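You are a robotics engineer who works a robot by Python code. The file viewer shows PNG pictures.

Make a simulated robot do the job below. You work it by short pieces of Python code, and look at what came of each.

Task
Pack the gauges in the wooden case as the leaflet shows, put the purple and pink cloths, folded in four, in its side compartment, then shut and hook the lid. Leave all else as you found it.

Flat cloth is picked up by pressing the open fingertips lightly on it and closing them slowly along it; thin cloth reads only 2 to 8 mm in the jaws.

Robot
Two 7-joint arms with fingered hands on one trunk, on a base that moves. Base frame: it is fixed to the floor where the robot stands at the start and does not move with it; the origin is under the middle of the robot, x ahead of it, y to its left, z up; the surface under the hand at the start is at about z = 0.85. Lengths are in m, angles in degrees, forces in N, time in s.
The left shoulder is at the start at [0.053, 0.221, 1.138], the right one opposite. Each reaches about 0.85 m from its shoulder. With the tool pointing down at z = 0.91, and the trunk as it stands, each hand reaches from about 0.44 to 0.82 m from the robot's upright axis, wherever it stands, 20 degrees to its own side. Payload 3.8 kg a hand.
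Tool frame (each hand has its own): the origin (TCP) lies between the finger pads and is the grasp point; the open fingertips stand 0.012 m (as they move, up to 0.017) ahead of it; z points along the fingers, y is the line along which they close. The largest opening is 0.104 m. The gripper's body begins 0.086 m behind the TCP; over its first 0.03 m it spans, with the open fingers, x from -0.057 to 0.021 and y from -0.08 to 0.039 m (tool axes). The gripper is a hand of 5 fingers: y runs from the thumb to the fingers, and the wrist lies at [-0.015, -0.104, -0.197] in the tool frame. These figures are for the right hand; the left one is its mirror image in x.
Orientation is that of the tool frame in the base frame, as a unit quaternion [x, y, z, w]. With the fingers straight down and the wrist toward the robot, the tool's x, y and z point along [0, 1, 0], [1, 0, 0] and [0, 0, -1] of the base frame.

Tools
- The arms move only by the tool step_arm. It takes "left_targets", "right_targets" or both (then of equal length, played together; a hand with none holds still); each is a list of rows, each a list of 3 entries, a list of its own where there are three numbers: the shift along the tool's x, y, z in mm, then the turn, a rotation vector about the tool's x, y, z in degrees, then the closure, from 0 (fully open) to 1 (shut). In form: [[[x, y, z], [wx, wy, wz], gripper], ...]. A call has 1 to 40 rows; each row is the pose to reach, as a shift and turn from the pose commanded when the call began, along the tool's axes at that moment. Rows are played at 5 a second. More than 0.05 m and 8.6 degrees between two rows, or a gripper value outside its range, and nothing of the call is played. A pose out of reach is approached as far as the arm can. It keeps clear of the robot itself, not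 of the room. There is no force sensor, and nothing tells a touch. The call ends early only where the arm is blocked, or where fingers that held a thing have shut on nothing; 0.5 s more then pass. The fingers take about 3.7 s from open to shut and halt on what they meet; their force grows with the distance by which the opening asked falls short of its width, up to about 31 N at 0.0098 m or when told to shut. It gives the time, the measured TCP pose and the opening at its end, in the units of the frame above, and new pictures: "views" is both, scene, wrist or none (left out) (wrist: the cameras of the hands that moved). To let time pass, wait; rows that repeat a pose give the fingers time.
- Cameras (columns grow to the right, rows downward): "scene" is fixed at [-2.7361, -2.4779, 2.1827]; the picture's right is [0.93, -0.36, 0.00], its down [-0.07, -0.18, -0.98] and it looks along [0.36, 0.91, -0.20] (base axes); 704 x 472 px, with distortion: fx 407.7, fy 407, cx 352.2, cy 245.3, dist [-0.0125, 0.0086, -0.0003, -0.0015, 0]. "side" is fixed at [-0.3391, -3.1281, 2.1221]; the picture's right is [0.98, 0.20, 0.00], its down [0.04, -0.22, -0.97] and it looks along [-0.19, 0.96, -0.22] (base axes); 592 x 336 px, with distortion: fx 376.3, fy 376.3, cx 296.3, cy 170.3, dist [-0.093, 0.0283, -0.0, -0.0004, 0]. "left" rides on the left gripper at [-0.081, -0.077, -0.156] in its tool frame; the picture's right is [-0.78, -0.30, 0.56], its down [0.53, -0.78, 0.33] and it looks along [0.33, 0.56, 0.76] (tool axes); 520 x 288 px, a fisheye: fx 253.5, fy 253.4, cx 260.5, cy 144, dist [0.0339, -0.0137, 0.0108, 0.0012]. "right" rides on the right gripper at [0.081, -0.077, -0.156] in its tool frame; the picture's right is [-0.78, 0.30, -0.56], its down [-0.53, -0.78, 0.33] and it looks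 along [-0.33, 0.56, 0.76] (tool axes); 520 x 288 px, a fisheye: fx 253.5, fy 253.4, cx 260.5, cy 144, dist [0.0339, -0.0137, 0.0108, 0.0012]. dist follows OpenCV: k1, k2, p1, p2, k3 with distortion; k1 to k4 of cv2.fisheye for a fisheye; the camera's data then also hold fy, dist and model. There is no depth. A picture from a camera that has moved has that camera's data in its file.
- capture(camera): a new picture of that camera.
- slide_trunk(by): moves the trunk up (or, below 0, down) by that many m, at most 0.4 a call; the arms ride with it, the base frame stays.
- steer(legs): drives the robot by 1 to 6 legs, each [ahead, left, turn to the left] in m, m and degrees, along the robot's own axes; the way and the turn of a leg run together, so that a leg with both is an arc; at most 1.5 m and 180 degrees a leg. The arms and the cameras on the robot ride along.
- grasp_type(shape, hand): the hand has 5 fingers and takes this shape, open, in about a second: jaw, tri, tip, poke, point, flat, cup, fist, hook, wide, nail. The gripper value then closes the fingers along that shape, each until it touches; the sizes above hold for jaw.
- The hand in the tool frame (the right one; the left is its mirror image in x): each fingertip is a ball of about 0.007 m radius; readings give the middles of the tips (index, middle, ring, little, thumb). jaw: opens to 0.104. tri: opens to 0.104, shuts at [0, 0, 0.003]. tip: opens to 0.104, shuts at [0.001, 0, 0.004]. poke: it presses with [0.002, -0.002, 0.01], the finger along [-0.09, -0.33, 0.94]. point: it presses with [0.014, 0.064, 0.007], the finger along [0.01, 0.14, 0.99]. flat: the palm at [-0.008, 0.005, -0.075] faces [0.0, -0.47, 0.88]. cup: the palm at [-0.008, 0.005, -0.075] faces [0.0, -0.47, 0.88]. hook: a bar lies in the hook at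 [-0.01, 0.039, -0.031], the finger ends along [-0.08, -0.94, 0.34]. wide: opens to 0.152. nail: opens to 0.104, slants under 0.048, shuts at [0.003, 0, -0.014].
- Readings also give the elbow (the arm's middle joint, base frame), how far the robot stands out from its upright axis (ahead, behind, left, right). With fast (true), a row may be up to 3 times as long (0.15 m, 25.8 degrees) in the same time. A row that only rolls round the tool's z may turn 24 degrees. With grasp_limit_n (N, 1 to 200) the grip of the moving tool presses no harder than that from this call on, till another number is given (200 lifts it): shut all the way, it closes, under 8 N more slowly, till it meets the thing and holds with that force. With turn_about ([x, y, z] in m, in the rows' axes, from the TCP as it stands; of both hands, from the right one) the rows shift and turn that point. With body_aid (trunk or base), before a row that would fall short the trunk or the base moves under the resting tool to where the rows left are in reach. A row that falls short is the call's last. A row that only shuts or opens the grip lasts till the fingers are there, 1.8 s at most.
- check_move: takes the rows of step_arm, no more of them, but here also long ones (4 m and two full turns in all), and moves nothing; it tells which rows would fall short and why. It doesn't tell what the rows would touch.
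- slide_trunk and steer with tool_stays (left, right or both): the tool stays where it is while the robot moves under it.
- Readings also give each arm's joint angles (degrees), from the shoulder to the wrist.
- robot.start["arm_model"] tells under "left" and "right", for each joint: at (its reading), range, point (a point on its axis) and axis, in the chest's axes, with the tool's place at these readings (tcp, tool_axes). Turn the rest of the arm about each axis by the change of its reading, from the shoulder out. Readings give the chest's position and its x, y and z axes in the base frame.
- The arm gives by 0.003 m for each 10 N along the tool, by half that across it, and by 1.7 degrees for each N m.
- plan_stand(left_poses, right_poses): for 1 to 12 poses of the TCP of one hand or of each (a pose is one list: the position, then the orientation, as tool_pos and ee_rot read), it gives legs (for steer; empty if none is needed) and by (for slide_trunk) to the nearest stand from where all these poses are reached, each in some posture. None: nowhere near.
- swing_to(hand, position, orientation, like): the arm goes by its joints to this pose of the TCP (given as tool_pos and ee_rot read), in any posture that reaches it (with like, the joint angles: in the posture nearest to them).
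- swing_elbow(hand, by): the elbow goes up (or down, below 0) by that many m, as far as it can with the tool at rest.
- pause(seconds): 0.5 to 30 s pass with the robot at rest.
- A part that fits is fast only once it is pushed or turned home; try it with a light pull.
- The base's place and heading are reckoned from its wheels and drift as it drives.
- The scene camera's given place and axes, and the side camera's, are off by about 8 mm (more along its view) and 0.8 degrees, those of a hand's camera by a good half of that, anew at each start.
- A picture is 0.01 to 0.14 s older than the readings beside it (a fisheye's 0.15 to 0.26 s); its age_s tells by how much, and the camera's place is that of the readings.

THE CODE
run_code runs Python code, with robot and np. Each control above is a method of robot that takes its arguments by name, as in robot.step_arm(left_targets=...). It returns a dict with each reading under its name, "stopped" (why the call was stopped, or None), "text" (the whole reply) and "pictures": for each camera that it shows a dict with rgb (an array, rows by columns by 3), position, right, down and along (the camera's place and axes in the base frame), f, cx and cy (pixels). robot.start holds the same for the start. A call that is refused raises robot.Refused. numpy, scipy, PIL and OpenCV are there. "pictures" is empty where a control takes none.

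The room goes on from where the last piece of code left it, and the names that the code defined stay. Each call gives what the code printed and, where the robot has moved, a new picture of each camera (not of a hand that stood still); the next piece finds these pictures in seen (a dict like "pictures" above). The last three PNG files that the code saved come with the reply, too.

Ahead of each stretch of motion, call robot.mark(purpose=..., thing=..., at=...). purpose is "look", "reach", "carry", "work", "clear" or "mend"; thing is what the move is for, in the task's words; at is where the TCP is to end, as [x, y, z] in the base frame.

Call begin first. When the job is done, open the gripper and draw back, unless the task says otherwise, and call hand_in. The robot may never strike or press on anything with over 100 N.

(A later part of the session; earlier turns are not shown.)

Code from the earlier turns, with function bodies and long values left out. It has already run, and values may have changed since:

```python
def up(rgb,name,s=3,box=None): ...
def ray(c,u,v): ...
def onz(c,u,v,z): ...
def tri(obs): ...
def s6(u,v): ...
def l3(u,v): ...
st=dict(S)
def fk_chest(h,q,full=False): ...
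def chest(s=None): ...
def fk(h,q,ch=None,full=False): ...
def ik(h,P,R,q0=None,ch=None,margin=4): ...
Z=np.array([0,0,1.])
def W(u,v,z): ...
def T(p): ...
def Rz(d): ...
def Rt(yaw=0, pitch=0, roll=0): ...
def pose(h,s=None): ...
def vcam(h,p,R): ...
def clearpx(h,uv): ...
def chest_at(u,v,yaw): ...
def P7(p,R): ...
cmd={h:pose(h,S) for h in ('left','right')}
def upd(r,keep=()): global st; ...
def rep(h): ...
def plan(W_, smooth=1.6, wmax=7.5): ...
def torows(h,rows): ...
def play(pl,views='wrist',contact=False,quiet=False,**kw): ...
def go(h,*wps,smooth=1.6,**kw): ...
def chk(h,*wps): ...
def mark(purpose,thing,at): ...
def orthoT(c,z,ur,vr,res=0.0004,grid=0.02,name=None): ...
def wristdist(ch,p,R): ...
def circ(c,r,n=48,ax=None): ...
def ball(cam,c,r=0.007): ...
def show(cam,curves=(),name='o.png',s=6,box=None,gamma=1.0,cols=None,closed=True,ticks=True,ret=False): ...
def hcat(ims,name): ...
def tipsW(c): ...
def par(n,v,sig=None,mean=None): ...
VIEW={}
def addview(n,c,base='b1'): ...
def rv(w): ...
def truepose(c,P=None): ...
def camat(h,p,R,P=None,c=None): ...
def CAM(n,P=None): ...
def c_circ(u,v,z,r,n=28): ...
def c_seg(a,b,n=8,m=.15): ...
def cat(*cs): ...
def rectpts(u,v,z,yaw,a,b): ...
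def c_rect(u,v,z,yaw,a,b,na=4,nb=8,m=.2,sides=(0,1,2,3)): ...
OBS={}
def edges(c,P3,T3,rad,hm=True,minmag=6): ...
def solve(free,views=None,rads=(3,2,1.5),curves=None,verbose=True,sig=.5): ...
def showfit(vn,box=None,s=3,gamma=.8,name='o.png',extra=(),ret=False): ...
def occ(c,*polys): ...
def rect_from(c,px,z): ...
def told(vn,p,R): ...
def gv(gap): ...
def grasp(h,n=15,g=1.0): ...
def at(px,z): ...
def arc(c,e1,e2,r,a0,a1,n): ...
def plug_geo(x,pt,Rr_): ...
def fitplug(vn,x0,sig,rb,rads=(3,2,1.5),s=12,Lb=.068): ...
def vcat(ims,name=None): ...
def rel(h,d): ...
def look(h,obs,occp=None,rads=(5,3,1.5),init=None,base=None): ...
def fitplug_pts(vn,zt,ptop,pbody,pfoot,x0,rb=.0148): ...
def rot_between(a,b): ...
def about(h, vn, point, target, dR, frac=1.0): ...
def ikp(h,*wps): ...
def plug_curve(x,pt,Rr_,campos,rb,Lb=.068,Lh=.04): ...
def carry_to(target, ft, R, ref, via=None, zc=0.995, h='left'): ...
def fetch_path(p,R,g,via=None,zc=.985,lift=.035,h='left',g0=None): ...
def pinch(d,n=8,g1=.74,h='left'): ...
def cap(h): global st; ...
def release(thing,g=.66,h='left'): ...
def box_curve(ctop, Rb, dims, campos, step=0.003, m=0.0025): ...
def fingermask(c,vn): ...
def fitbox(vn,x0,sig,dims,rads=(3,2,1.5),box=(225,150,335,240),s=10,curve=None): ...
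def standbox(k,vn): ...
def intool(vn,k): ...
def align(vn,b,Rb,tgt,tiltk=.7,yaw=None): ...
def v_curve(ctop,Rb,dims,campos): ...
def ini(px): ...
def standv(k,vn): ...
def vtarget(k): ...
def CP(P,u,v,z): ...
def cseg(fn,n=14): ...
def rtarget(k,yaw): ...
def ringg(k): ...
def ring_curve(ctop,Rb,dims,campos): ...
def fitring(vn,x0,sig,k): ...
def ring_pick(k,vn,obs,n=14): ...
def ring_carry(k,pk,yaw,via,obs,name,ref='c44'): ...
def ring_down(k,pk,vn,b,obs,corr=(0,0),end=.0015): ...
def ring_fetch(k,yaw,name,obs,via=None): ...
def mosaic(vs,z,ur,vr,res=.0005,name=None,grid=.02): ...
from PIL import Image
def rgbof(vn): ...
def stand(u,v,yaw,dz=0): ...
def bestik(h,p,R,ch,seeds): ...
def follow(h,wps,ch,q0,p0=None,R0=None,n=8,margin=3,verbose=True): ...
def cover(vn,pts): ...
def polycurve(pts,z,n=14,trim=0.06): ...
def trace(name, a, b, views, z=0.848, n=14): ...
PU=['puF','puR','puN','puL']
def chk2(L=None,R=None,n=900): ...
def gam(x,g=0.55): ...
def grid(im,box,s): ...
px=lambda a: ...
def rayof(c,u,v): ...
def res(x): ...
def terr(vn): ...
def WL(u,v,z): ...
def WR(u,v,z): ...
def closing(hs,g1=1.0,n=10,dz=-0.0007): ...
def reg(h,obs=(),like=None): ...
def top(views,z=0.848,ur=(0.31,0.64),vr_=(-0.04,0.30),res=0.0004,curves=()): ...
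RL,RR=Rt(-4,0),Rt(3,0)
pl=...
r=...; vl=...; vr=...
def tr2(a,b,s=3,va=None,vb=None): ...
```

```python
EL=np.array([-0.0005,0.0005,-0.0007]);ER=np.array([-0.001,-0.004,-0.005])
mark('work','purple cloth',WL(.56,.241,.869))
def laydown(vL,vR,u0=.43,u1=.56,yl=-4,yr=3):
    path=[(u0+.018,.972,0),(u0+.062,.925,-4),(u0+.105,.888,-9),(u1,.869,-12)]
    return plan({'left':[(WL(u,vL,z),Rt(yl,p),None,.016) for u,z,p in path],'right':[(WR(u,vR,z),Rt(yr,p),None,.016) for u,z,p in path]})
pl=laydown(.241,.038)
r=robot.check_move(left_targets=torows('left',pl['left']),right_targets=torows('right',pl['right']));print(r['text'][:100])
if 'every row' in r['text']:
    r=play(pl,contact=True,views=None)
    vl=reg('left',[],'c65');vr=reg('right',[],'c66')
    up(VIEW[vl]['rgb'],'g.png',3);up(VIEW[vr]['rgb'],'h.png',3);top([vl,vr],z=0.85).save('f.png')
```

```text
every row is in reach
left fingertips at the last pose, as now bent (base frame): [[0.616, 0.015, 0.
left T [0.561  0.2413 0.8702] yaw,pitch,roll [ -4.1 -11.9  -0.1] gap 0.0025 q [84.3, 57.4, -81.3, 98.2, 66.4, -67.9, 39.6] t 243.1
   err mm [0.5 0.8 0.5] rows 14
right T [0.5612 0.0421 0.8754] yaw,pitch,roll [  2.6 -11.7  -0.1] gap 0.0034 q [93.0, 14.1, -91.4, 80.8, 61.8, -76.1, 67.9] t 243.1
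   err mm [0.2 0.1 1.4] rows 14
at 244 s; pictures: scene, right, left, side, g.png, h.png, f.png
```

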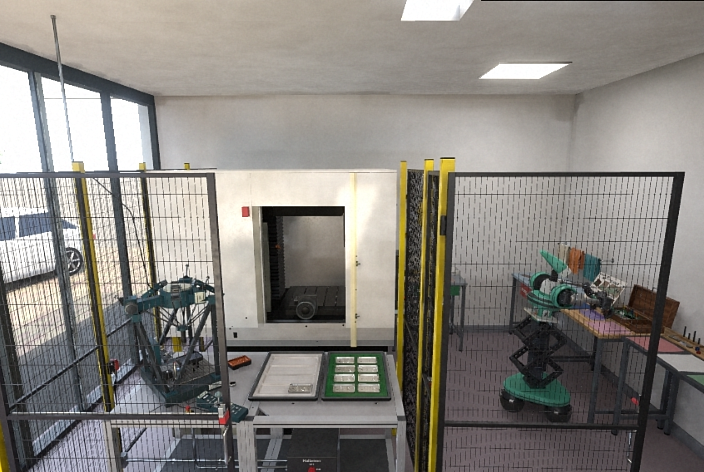

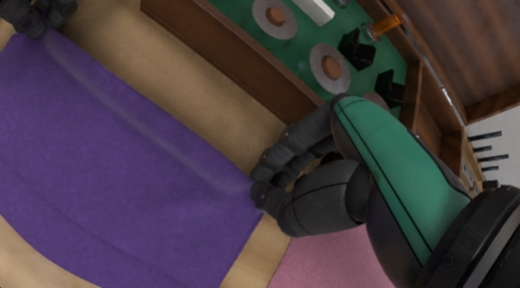

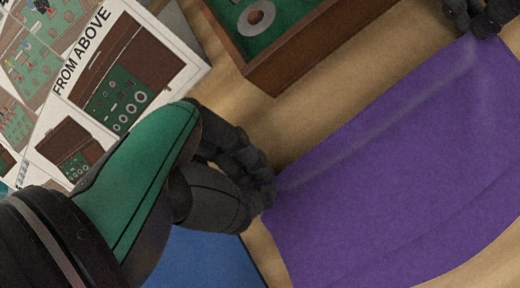

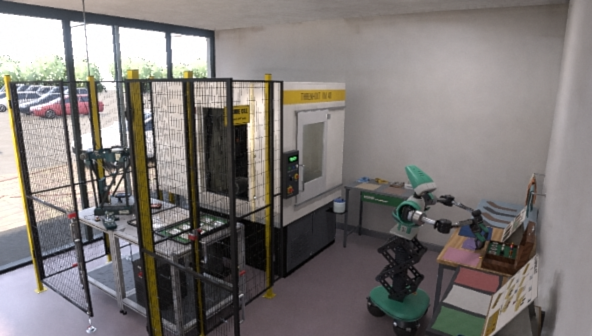

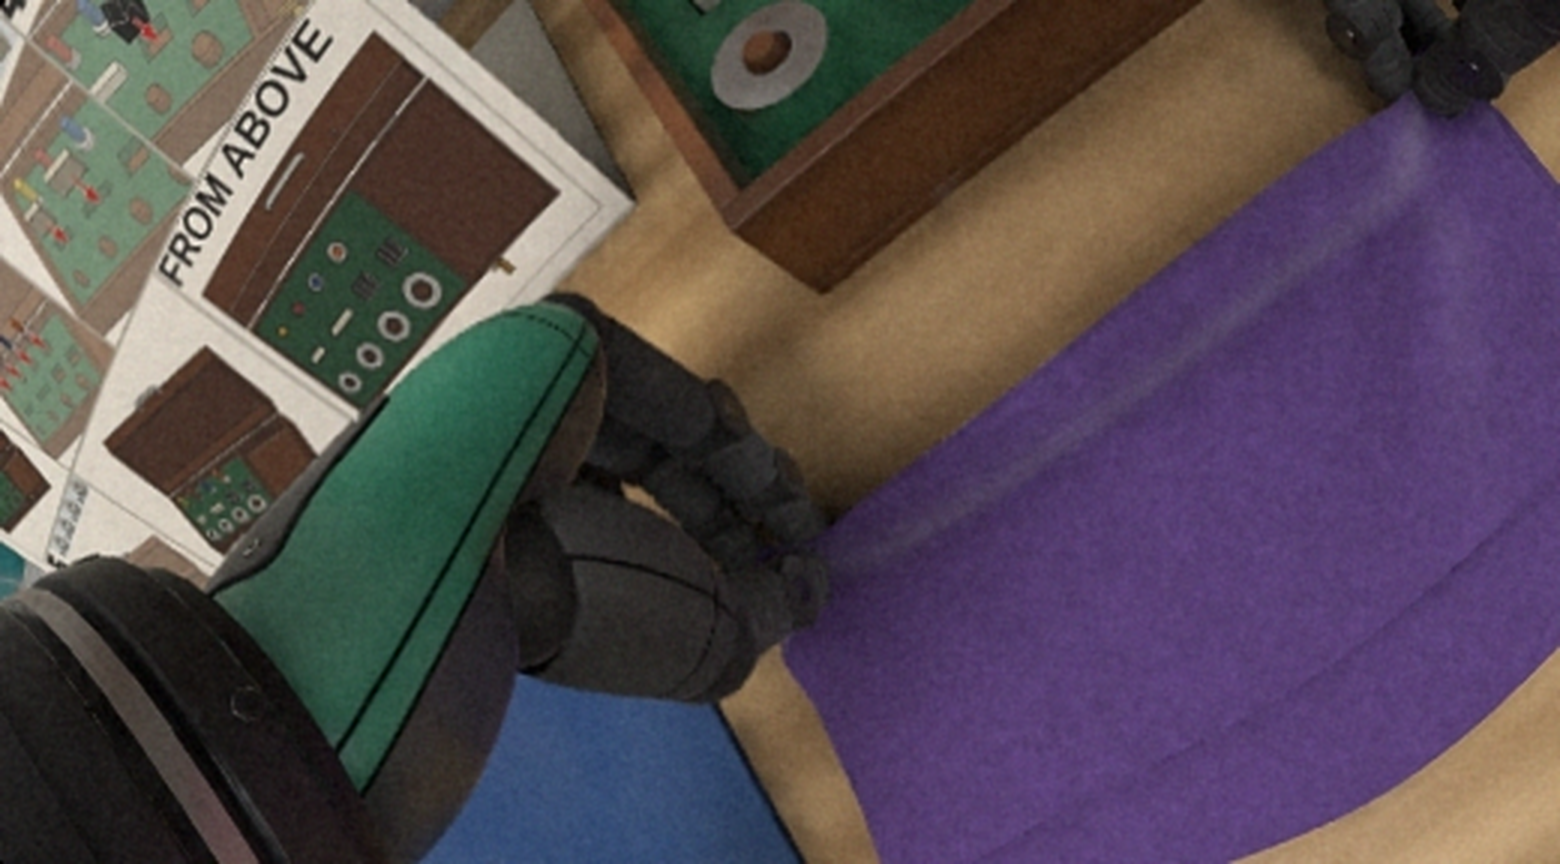

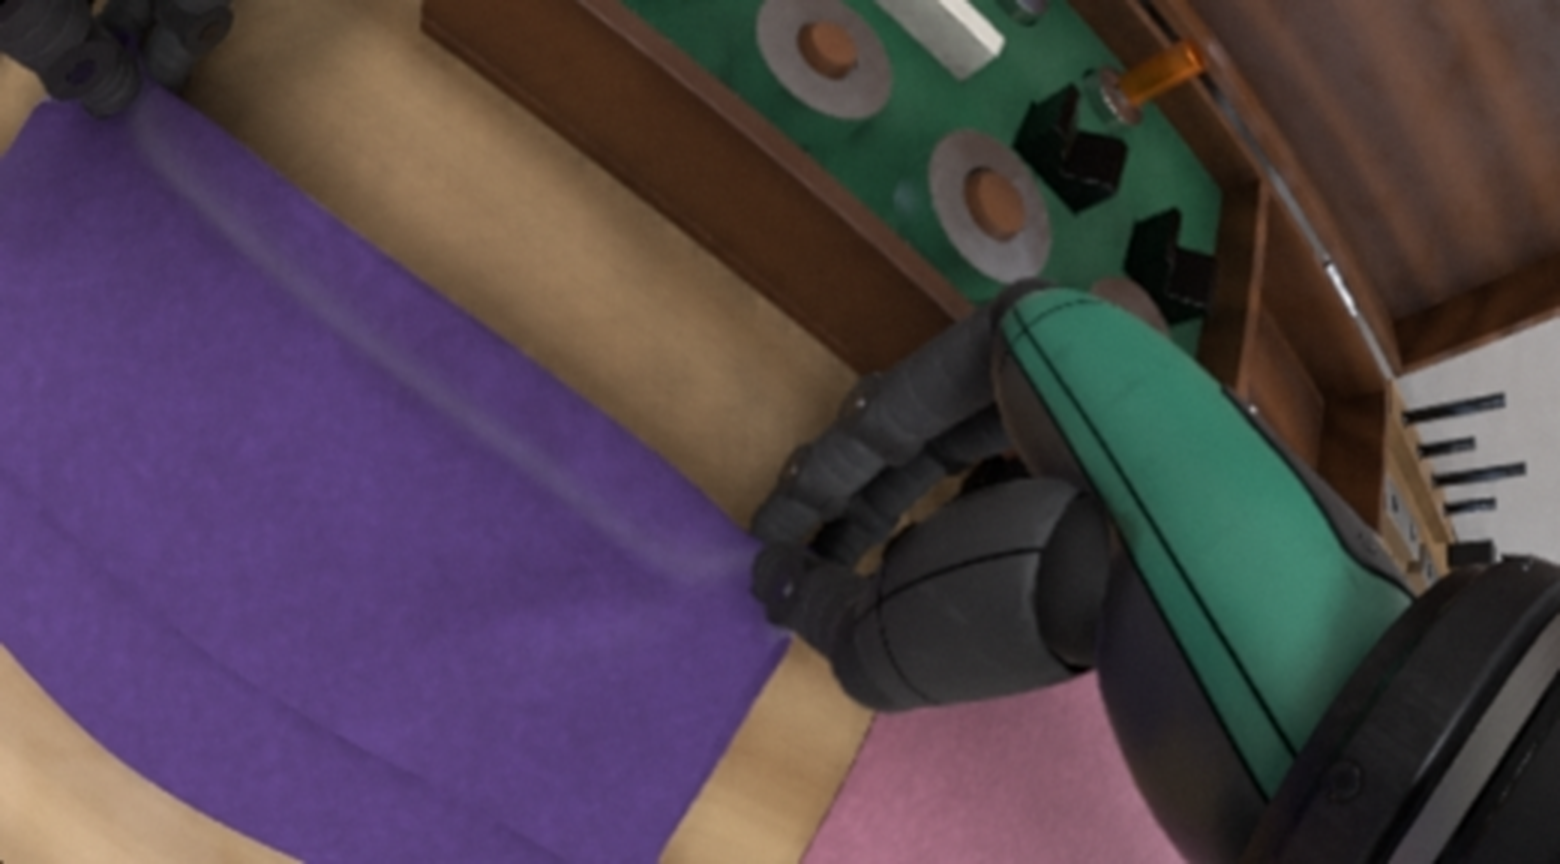

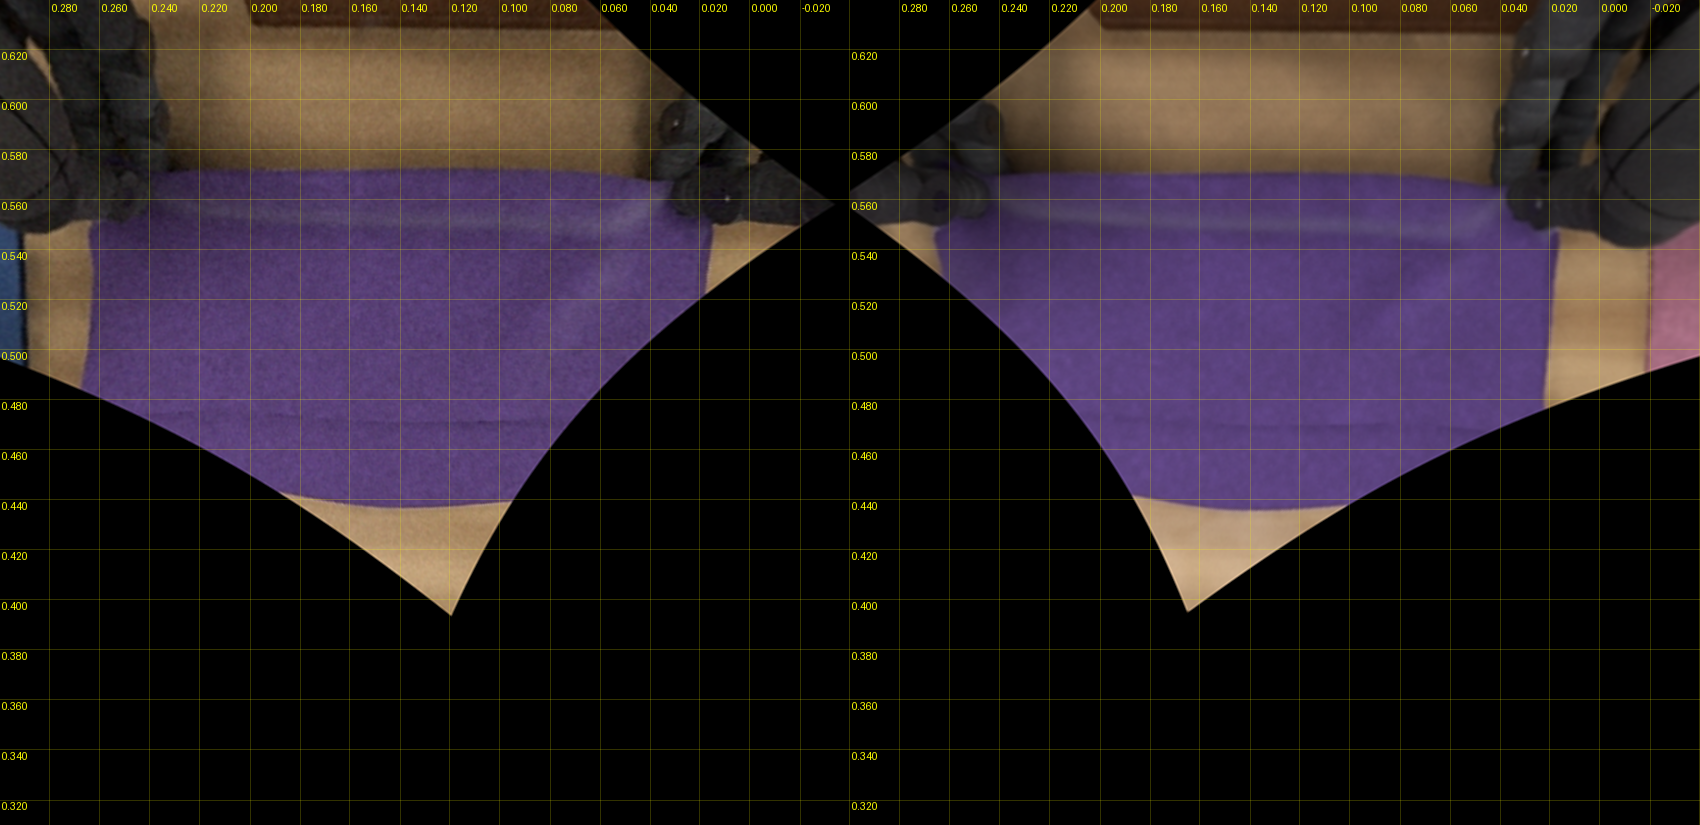

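```python
OBS[vl]=['wFo','wFi','wLi','wLo'];OBS[vr]=['wFo','wFi','gB','dL','dR','wBi'];solve(['v'+vl],[vl]);solve(['v'+vr],[vr]);print(terr(vl).round(4),terr(vr).round(4))
mark('work','purple cloth',WL(.56,.241,.859))
pl=plan({'left':[(WL(.562,.241,.8593),Rt(-4,1),None,.008)],'right':[(WR(.562,.038,.8593),Rt(3,1.5),None,.008)]})
r=play(pl,contact=True,views=None)
```

```text
c75 22 mad px 0.1 pose err mm/deg [ 2.4 -0.4 -1.9] [ 0.12 -0.04 -0.09]
c76 45 mad px 0.24 pose err mm/deg [ 1.  -5.7 -5.4] [ 0.43  0.15 -1.08]
[ 0.0006  0.0002 -0.0019] [-0.0006 -0.0051 -0.0054]
left T [0.5618 0.2407 0.8615] yaw,pitch,roll [-4.2  1.  -0.1] gap 0.0025 q [79.5, 64.0, -81.6, 108.3, 51.1, -56.7, 50.0] t 245.6
   err mm [-0.7  0.2  1.5] rows 4
right T [0.5632 0.0424 0.8656] yaw,pitch,roll [ 2.7  1.7 -0.1] gap 0.0034 q [92.0, 17.8, -95.8, 91.7, 45.1, -73.0, 80.5] t 245.6
   err mm [0.2 0.4 1.3] rows 4
at 246 s; pictures: scene, right, left, side
```

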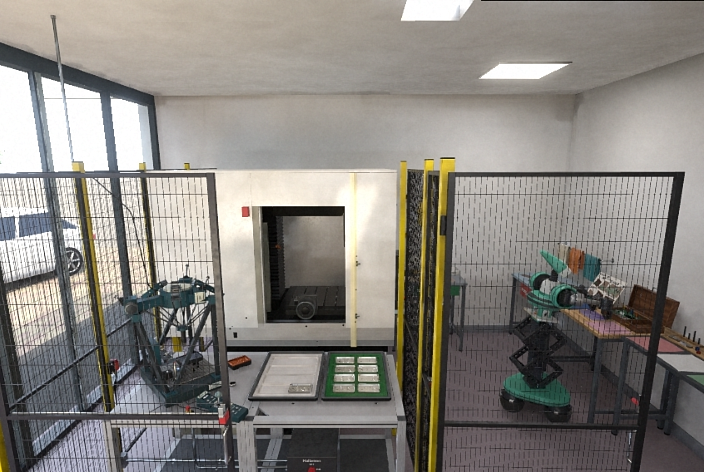

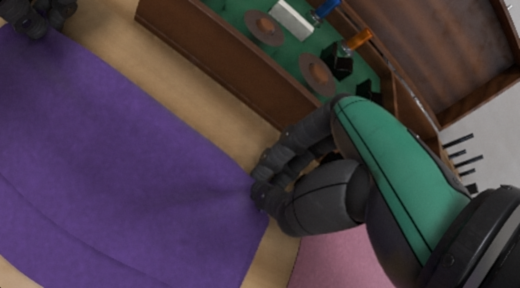

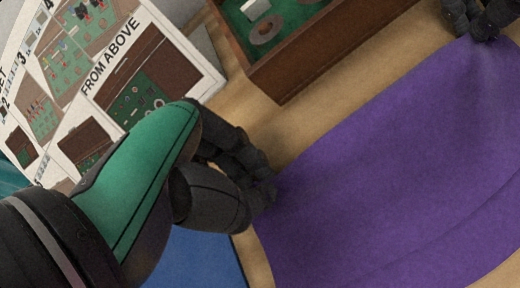

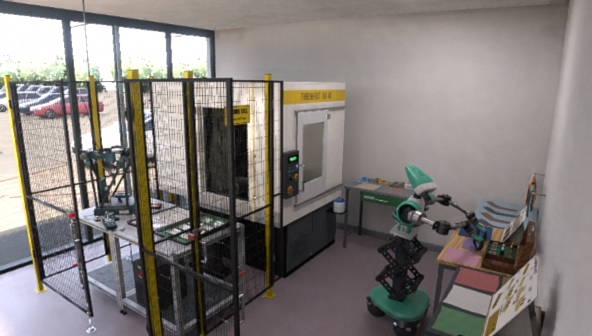

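```python
vl0=reg('left',[],vl);vr0=reg('right',[],vr)
r=play(closing(['left','right'],g1=gv(.046),n=6,dz=0),contact=True,views=None)
vl=reg('left',[],vl0);vr=reg('right',[],vr0)
top([vl0,vr0],z=0.85,ur=(.39,.64)).save('f.png');top([vl,vr],z=0.85,ur=(.39,.64)).save('g.png');up(VIEW[vr]['rgb'],'h.png',3)
```

```text
left T [0.5621 0.2409 0.8608] yaw,pitch,roll [-4.1  1.  -0.1] gap 0.0454 q [79.4, 64.0, -81.7, 108.2, 51.1, -56.6, 50.0] t 249.1
   err mm [-0.4  0.4  0.8] rows 6
right T [0.5632 0.0425 0.8654] yaw,pitch,roll [ 2.7  1.7 -0.1] gap 0.0473 q [92.0, 17.7, -95.8, 91.6, 45.3, -73.0, 80.4] t 249.1
   err mm [0.2 0.5 1.1] rows 6
at 249 s; pictures: scene, right, left, side, f.png, g.png, h.png
```

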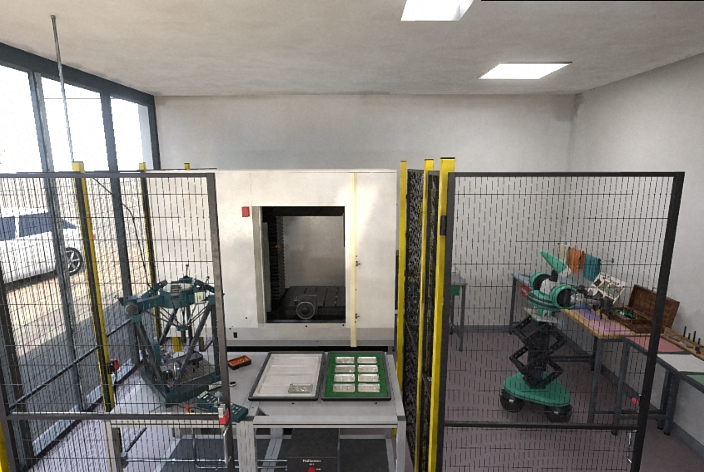

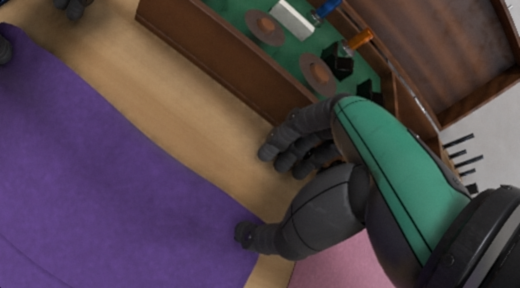

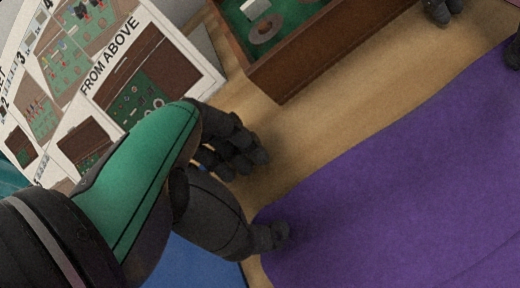

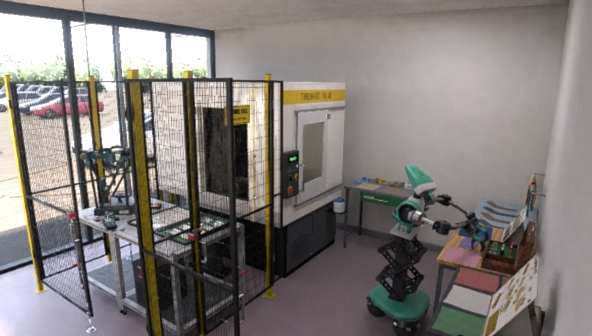

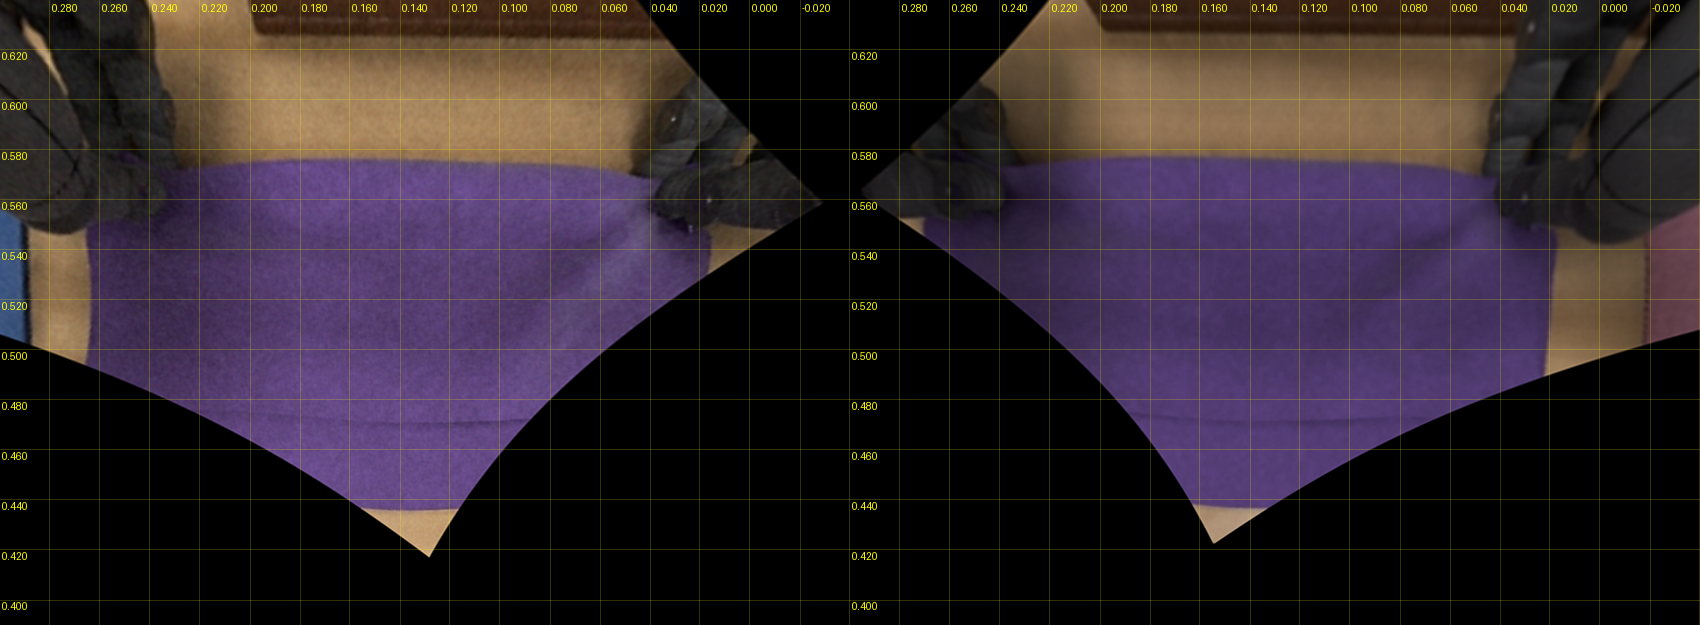

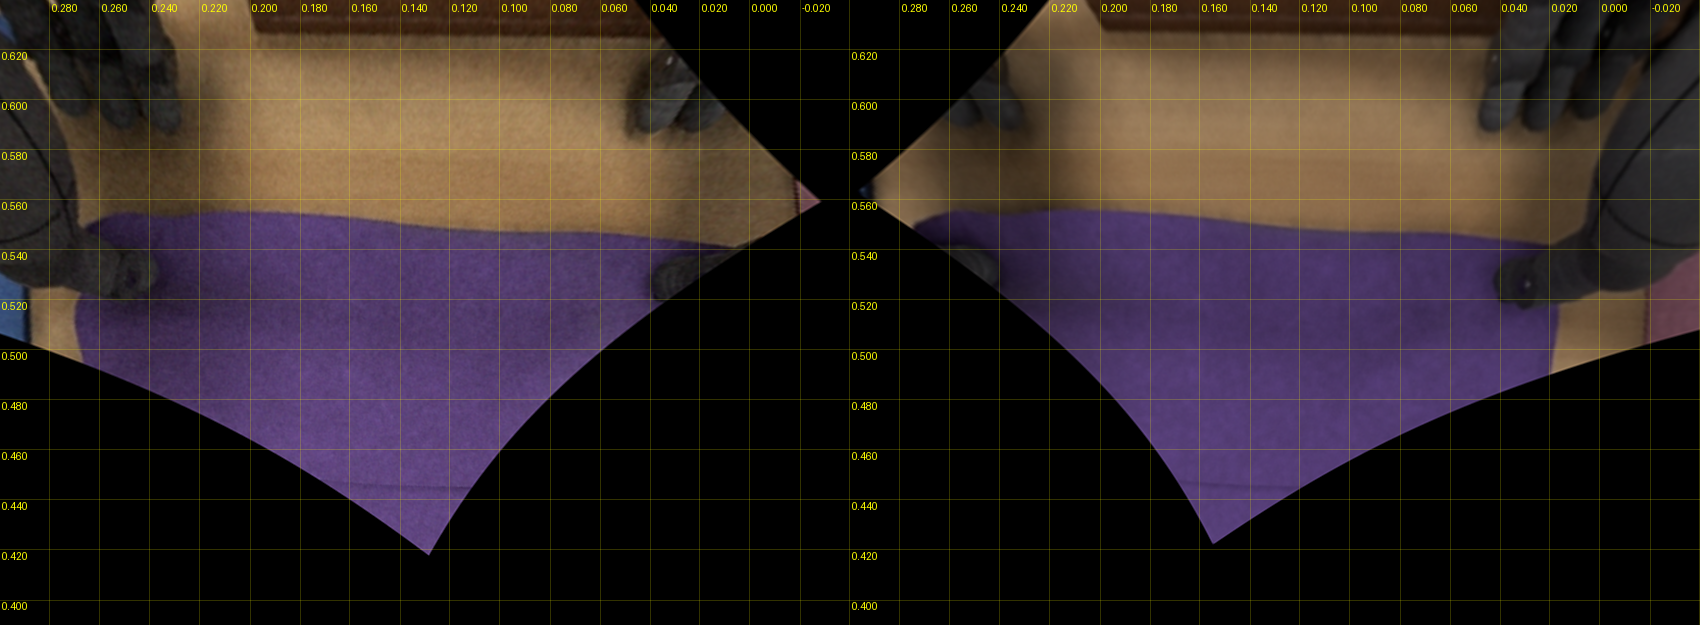

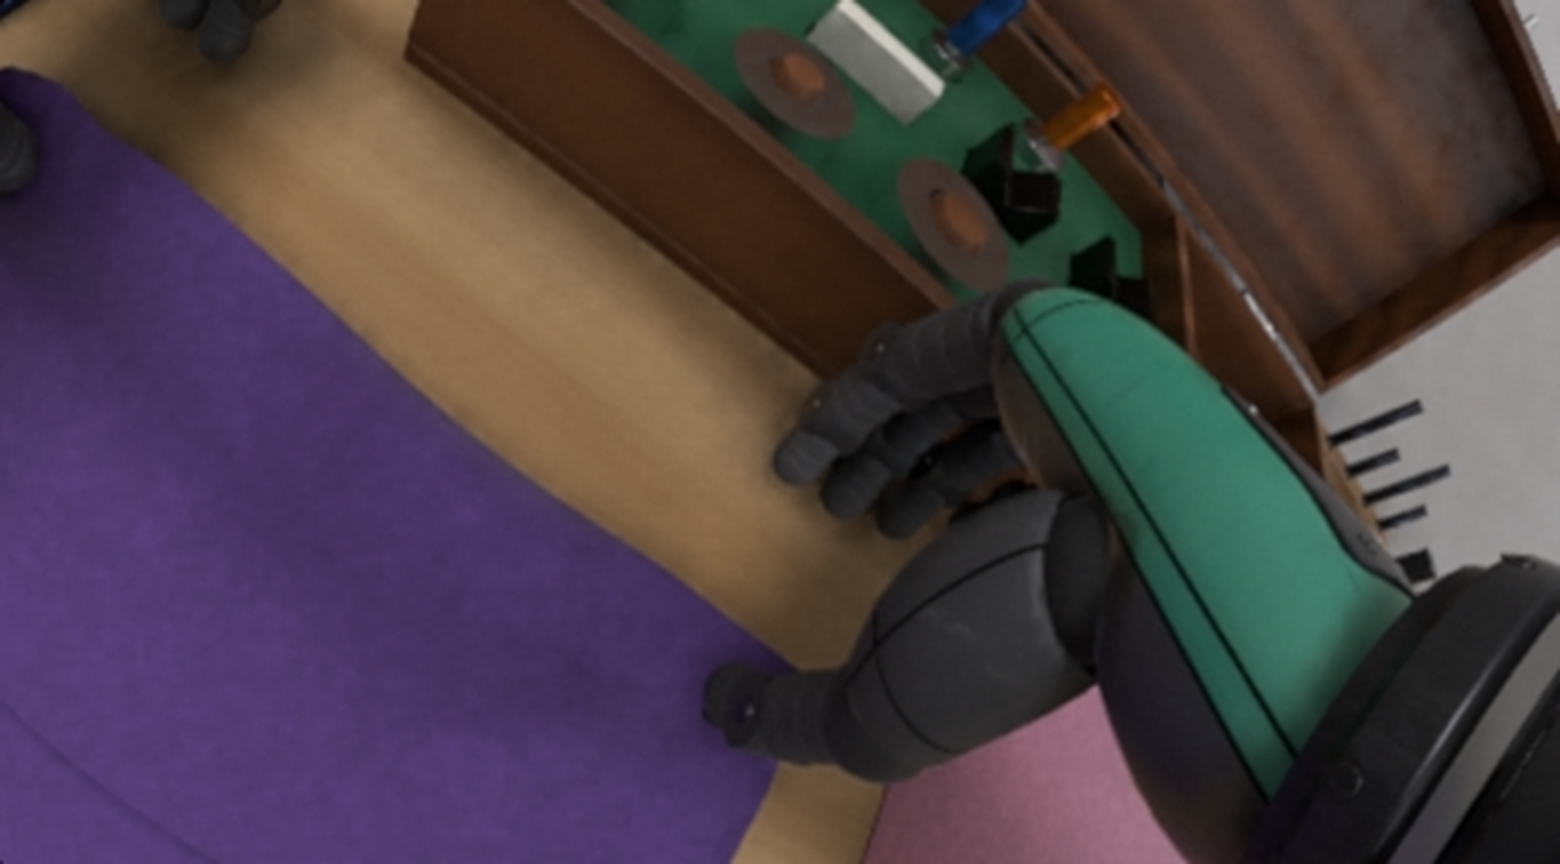

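```python
EL=np.array([0.0,0.0003,-0.0013]);ER=np.array([-0.001,-0.004,-0.005])
pL,pR=cmd['left'][0],cmd['right'][0]
pl=plan({'left':[(pL+Z*.03,None,None,.02),(WL(.52,.325,.96),Rt(-15),None,.04),(WL(.50,.335,.985),Rt(-25),None,.04)],
         'right':[(pR+Z*.03,None,None,.02),(WR(.52,.09,.92),Rt(45,1),None,.04),(WR(.488,.151,.905),Rt(87,1.4),None,.04)]})
r=robot.check_move(left_targets=torows('left',pl['left']),right_targets=torows('right',pl['right']));print(r['text'][:100])
if 'every row' in r['text']:
    mark('reach','purple cloth',WR(.488,.151,.86))
    r=play(pl,contact=True,views=None)
    vl=reg('left',['mat','wFo','wFi','wLi','wLo'],'c62');vr=reg('right',[],vr)
    top([vl,vr],z=0.85,ur=(.36,.64)).save('f.png');up(VIEW[vl]['rgb'],'g.png',3);up(VIEW[vr]['rgb'],'h.png',3)
```

```text
every row is in reach
left fingertips at the last pose, as now bent (base frame): [[0.603, 0.108, 0.
left T [0.4998 0.3352 0.987 ] yaw,pitch,roll [-25.1   0.1  -0.1] gap 0.0455 q [88.8, 85.5, -72.6, 111.5, 91.5, -60.3, 1.0] t 252.5
   err mm [-0.2  0.5  0.7] rows 15
right T [0.4898 0.1557 0.9108] yaw,pitch,roll [86.8  1.5 -0.3] gap 0.0448 q [89.9, 10.5, -84.7, 78.4, 95.1, -55.8, -23.7] t 252.5
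   err mm [0.8 0.7 0.8] rows 15
c81 50 mad px 0.29 pose err mm/deg [ 0.1 -1.  -2.1] [ 0.06 -0.03  0.24]
at 252 s; pictures: scene, right, left, side, f.png, g.png, h.png
```

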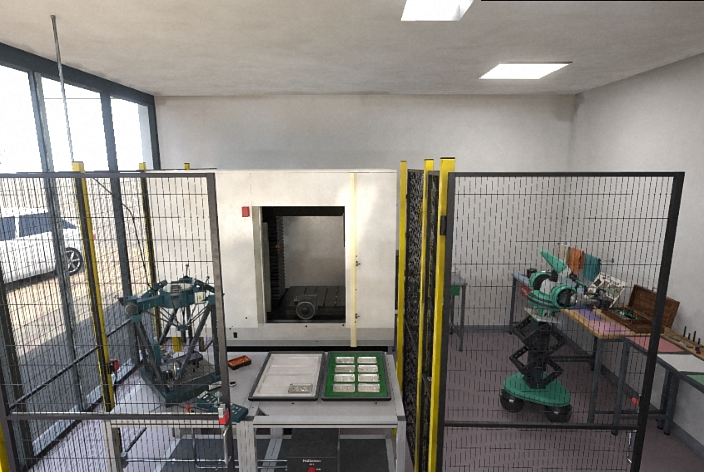

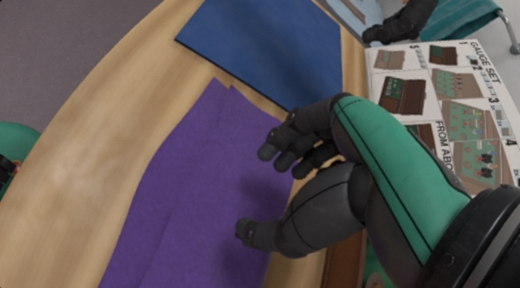

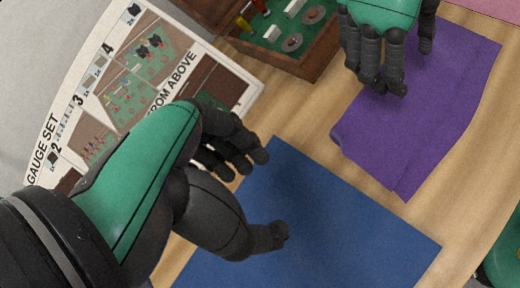

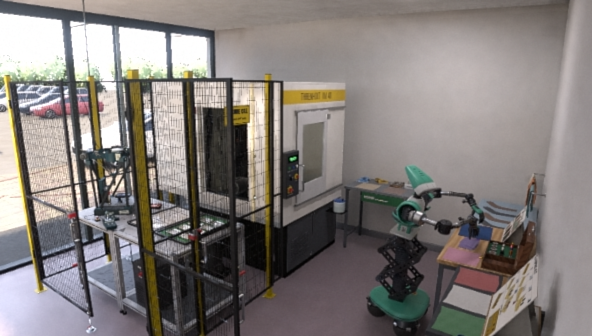

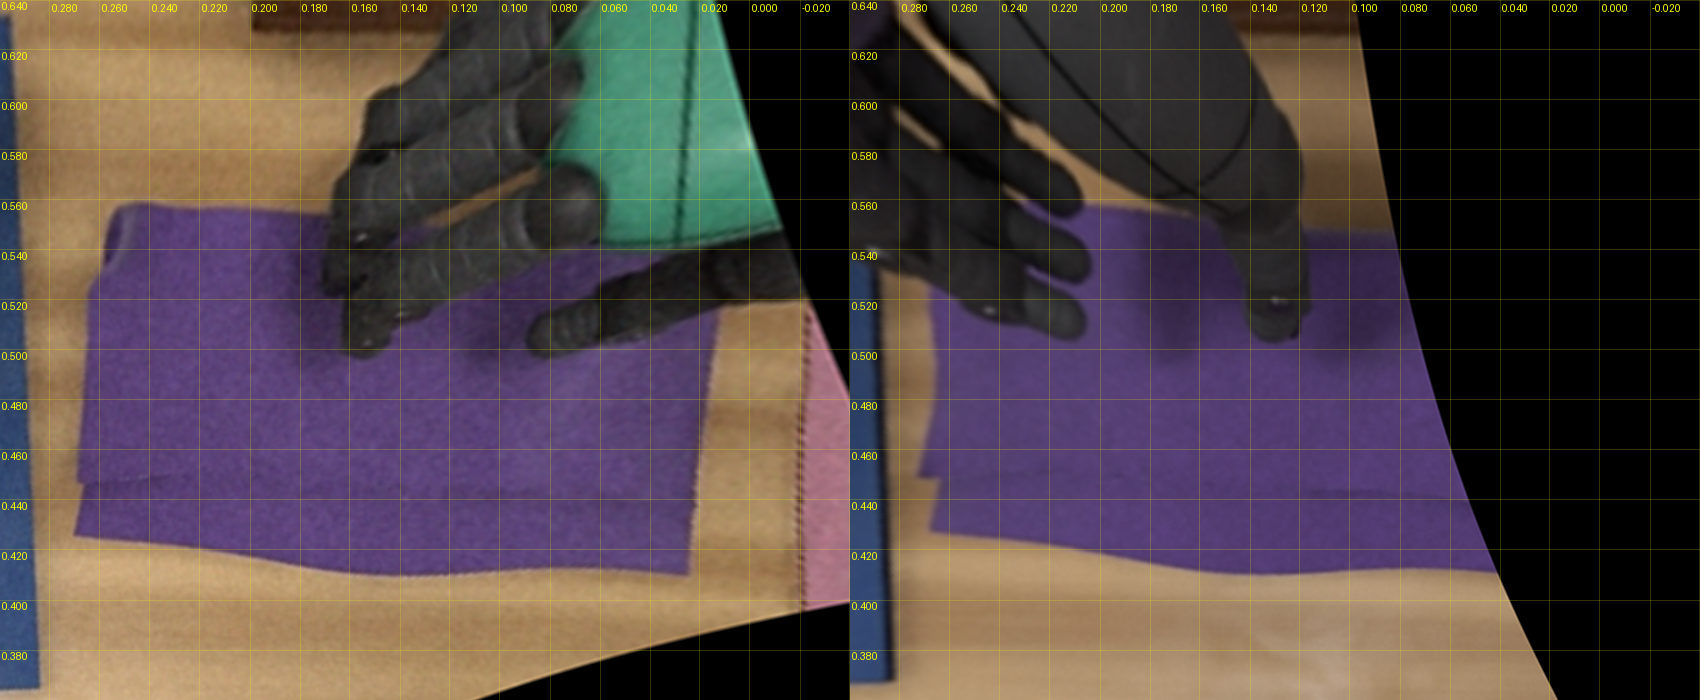

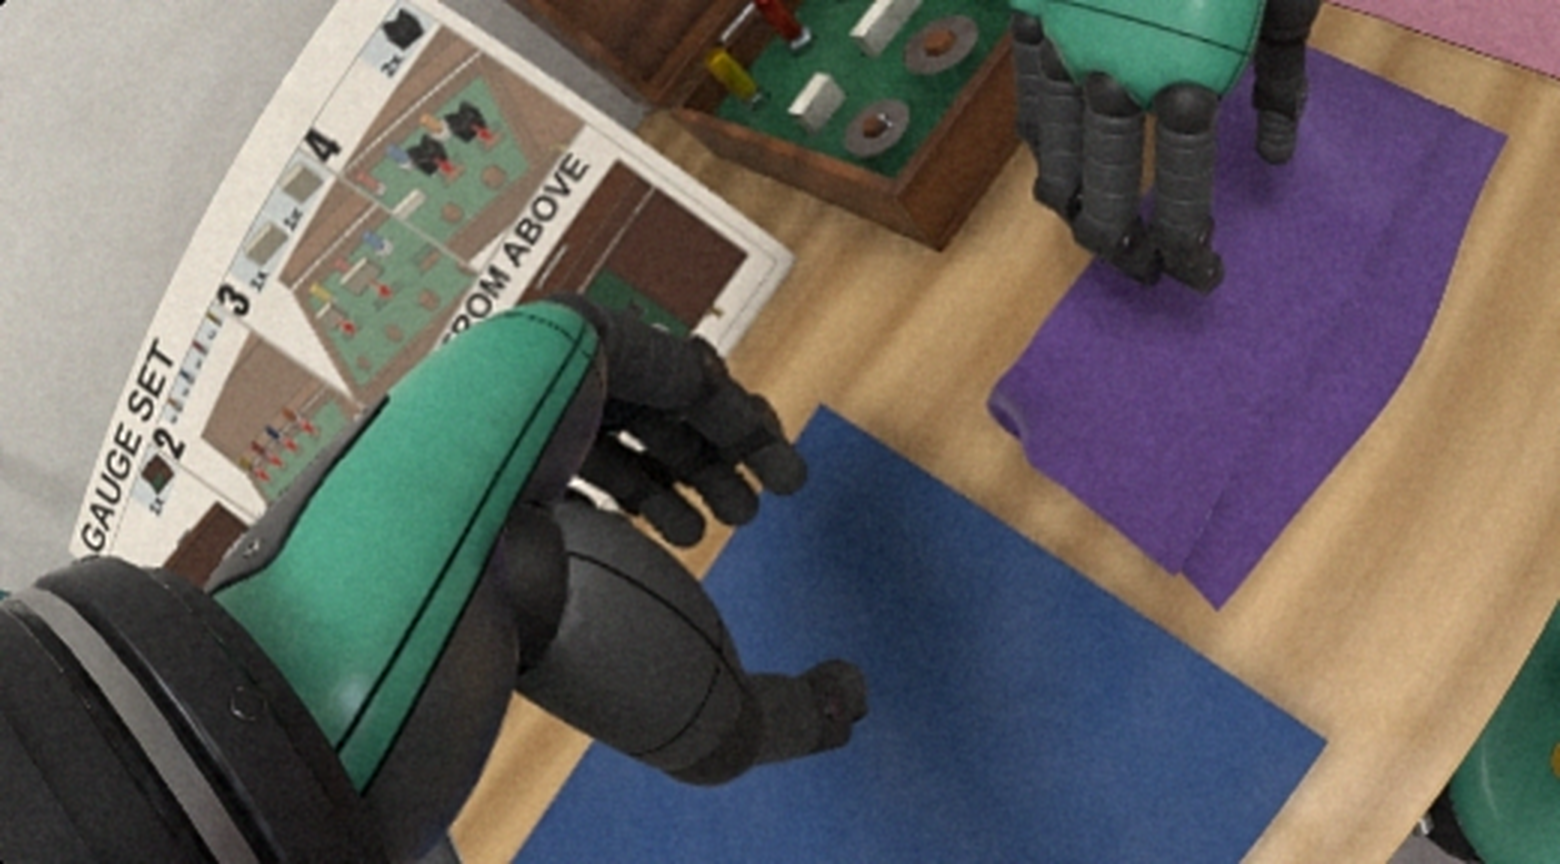

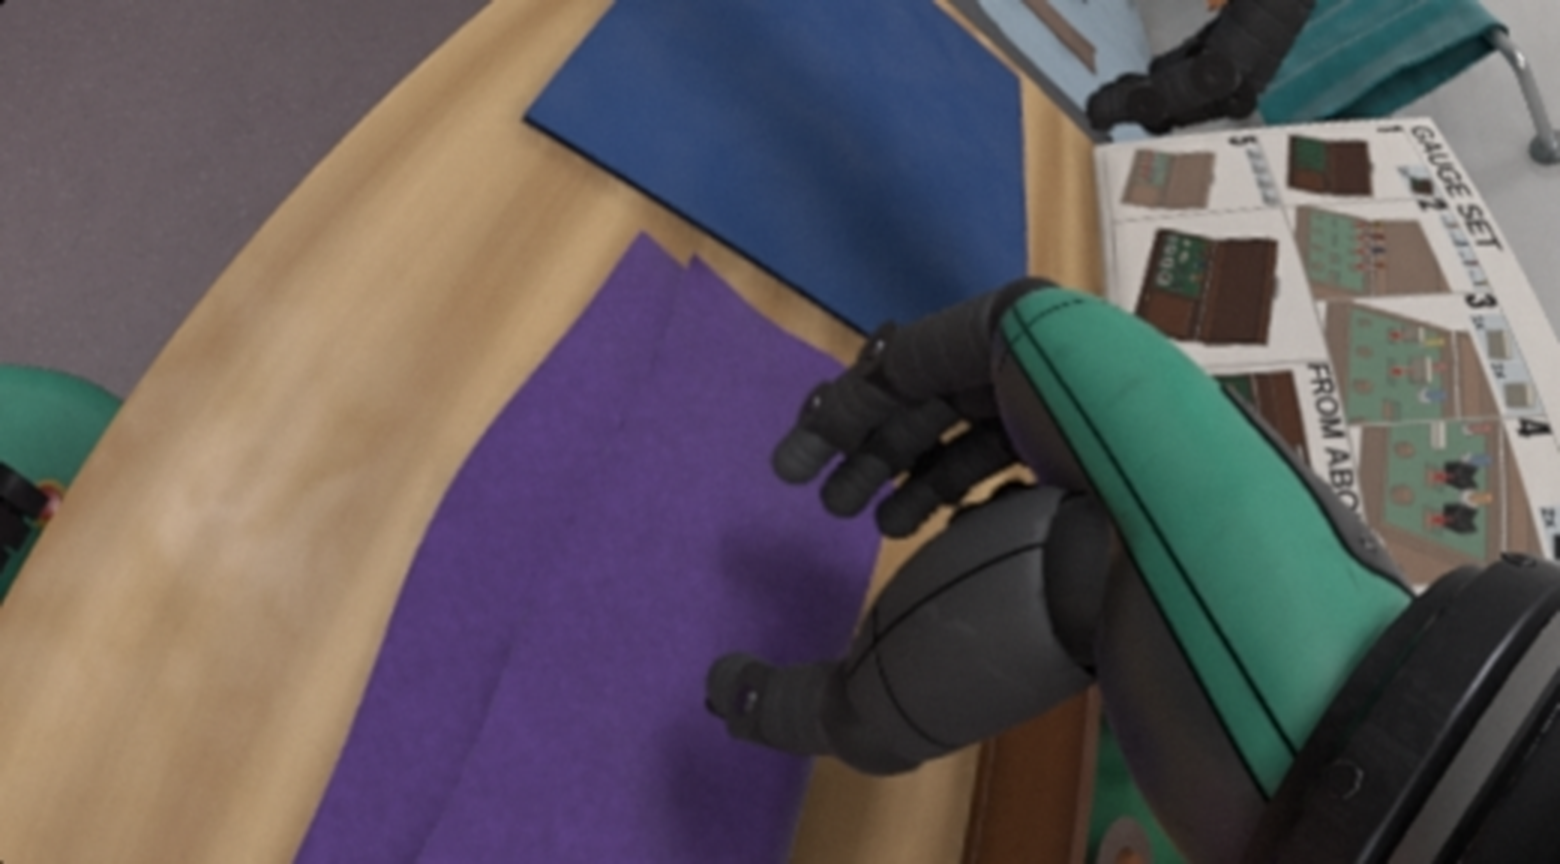

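```python
OBS[vr]=['mat'];solve(['v'+vr],[vr]);print(terr(vr).round(4))
RR=Rt(87.5,1.4)
r=go('right',(WR(.488,.150,.875),RR,gv(.056),.015),(WR(.488,.150,.8573),RR,None,.007),contact=True,views=None)
e=(pose('right')[0]-cmd['right'][0])[2];print('give',e)
if 0.0018<e<0.0055:
    mark('work','purple cloth',cmd['right'][0])
    r=play(closing(['right'],n=10,dz=0),contact=True,views=None,grasp_limit_n=20);print(st['right_fingertips'])
vl=reg('left',[],vl);vr=reg('right',[],vr)
top([vl,vr],z=0.85,ur=(.36,.64)).save('f.png');up(VIEW[vl]['rgb'],'g.png',3);up(VIEW[vr]['rgb'],'h.png',3)
```

```text
c82 26 mad px 0.15 pose err mm/deg [ 1.6 -3.2 -4.1] [ 0.32  0.3  -1.17]
[-0.0001 -0.0026 -0.0041]
right T [0.49   0.1552 0.8645] yaw,pitch,roll [87.2  1.4 -0.3] gap 0.0562 q [86.1, 10.0, -87.4, 76.2, 94.1, -52.0, -26.9] t 254.4
   err mm [1.  1.2 2.2] rows 7
give 0.0022000000000000908
STOPPED stopped in row 2 (right hand): the held thing left the tool; the commanded pose is now the measured one
right T [0.4898 0.1557 0.8647] yaw,pitch,roll [87.2  1.5 -0.3] gap 0.05 q [86.1, 9.9, -87.3, 76.3, 94.1, -52.0, -26.8] t 255.9
   err mm [0.8 1.7 2.4] rows 10
[[0.0062, 0.0304, 0.0028], [-0.0113, 0.0302, 0.0043], [-0.0271, 0.0297, 0.0003], [-0.0434, 0.0324, -0.0121], [-0.0012, -0.0373, 0.0031]]
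at 256 s; pictures: scene, right, side, f.png, g.png, h.png
```

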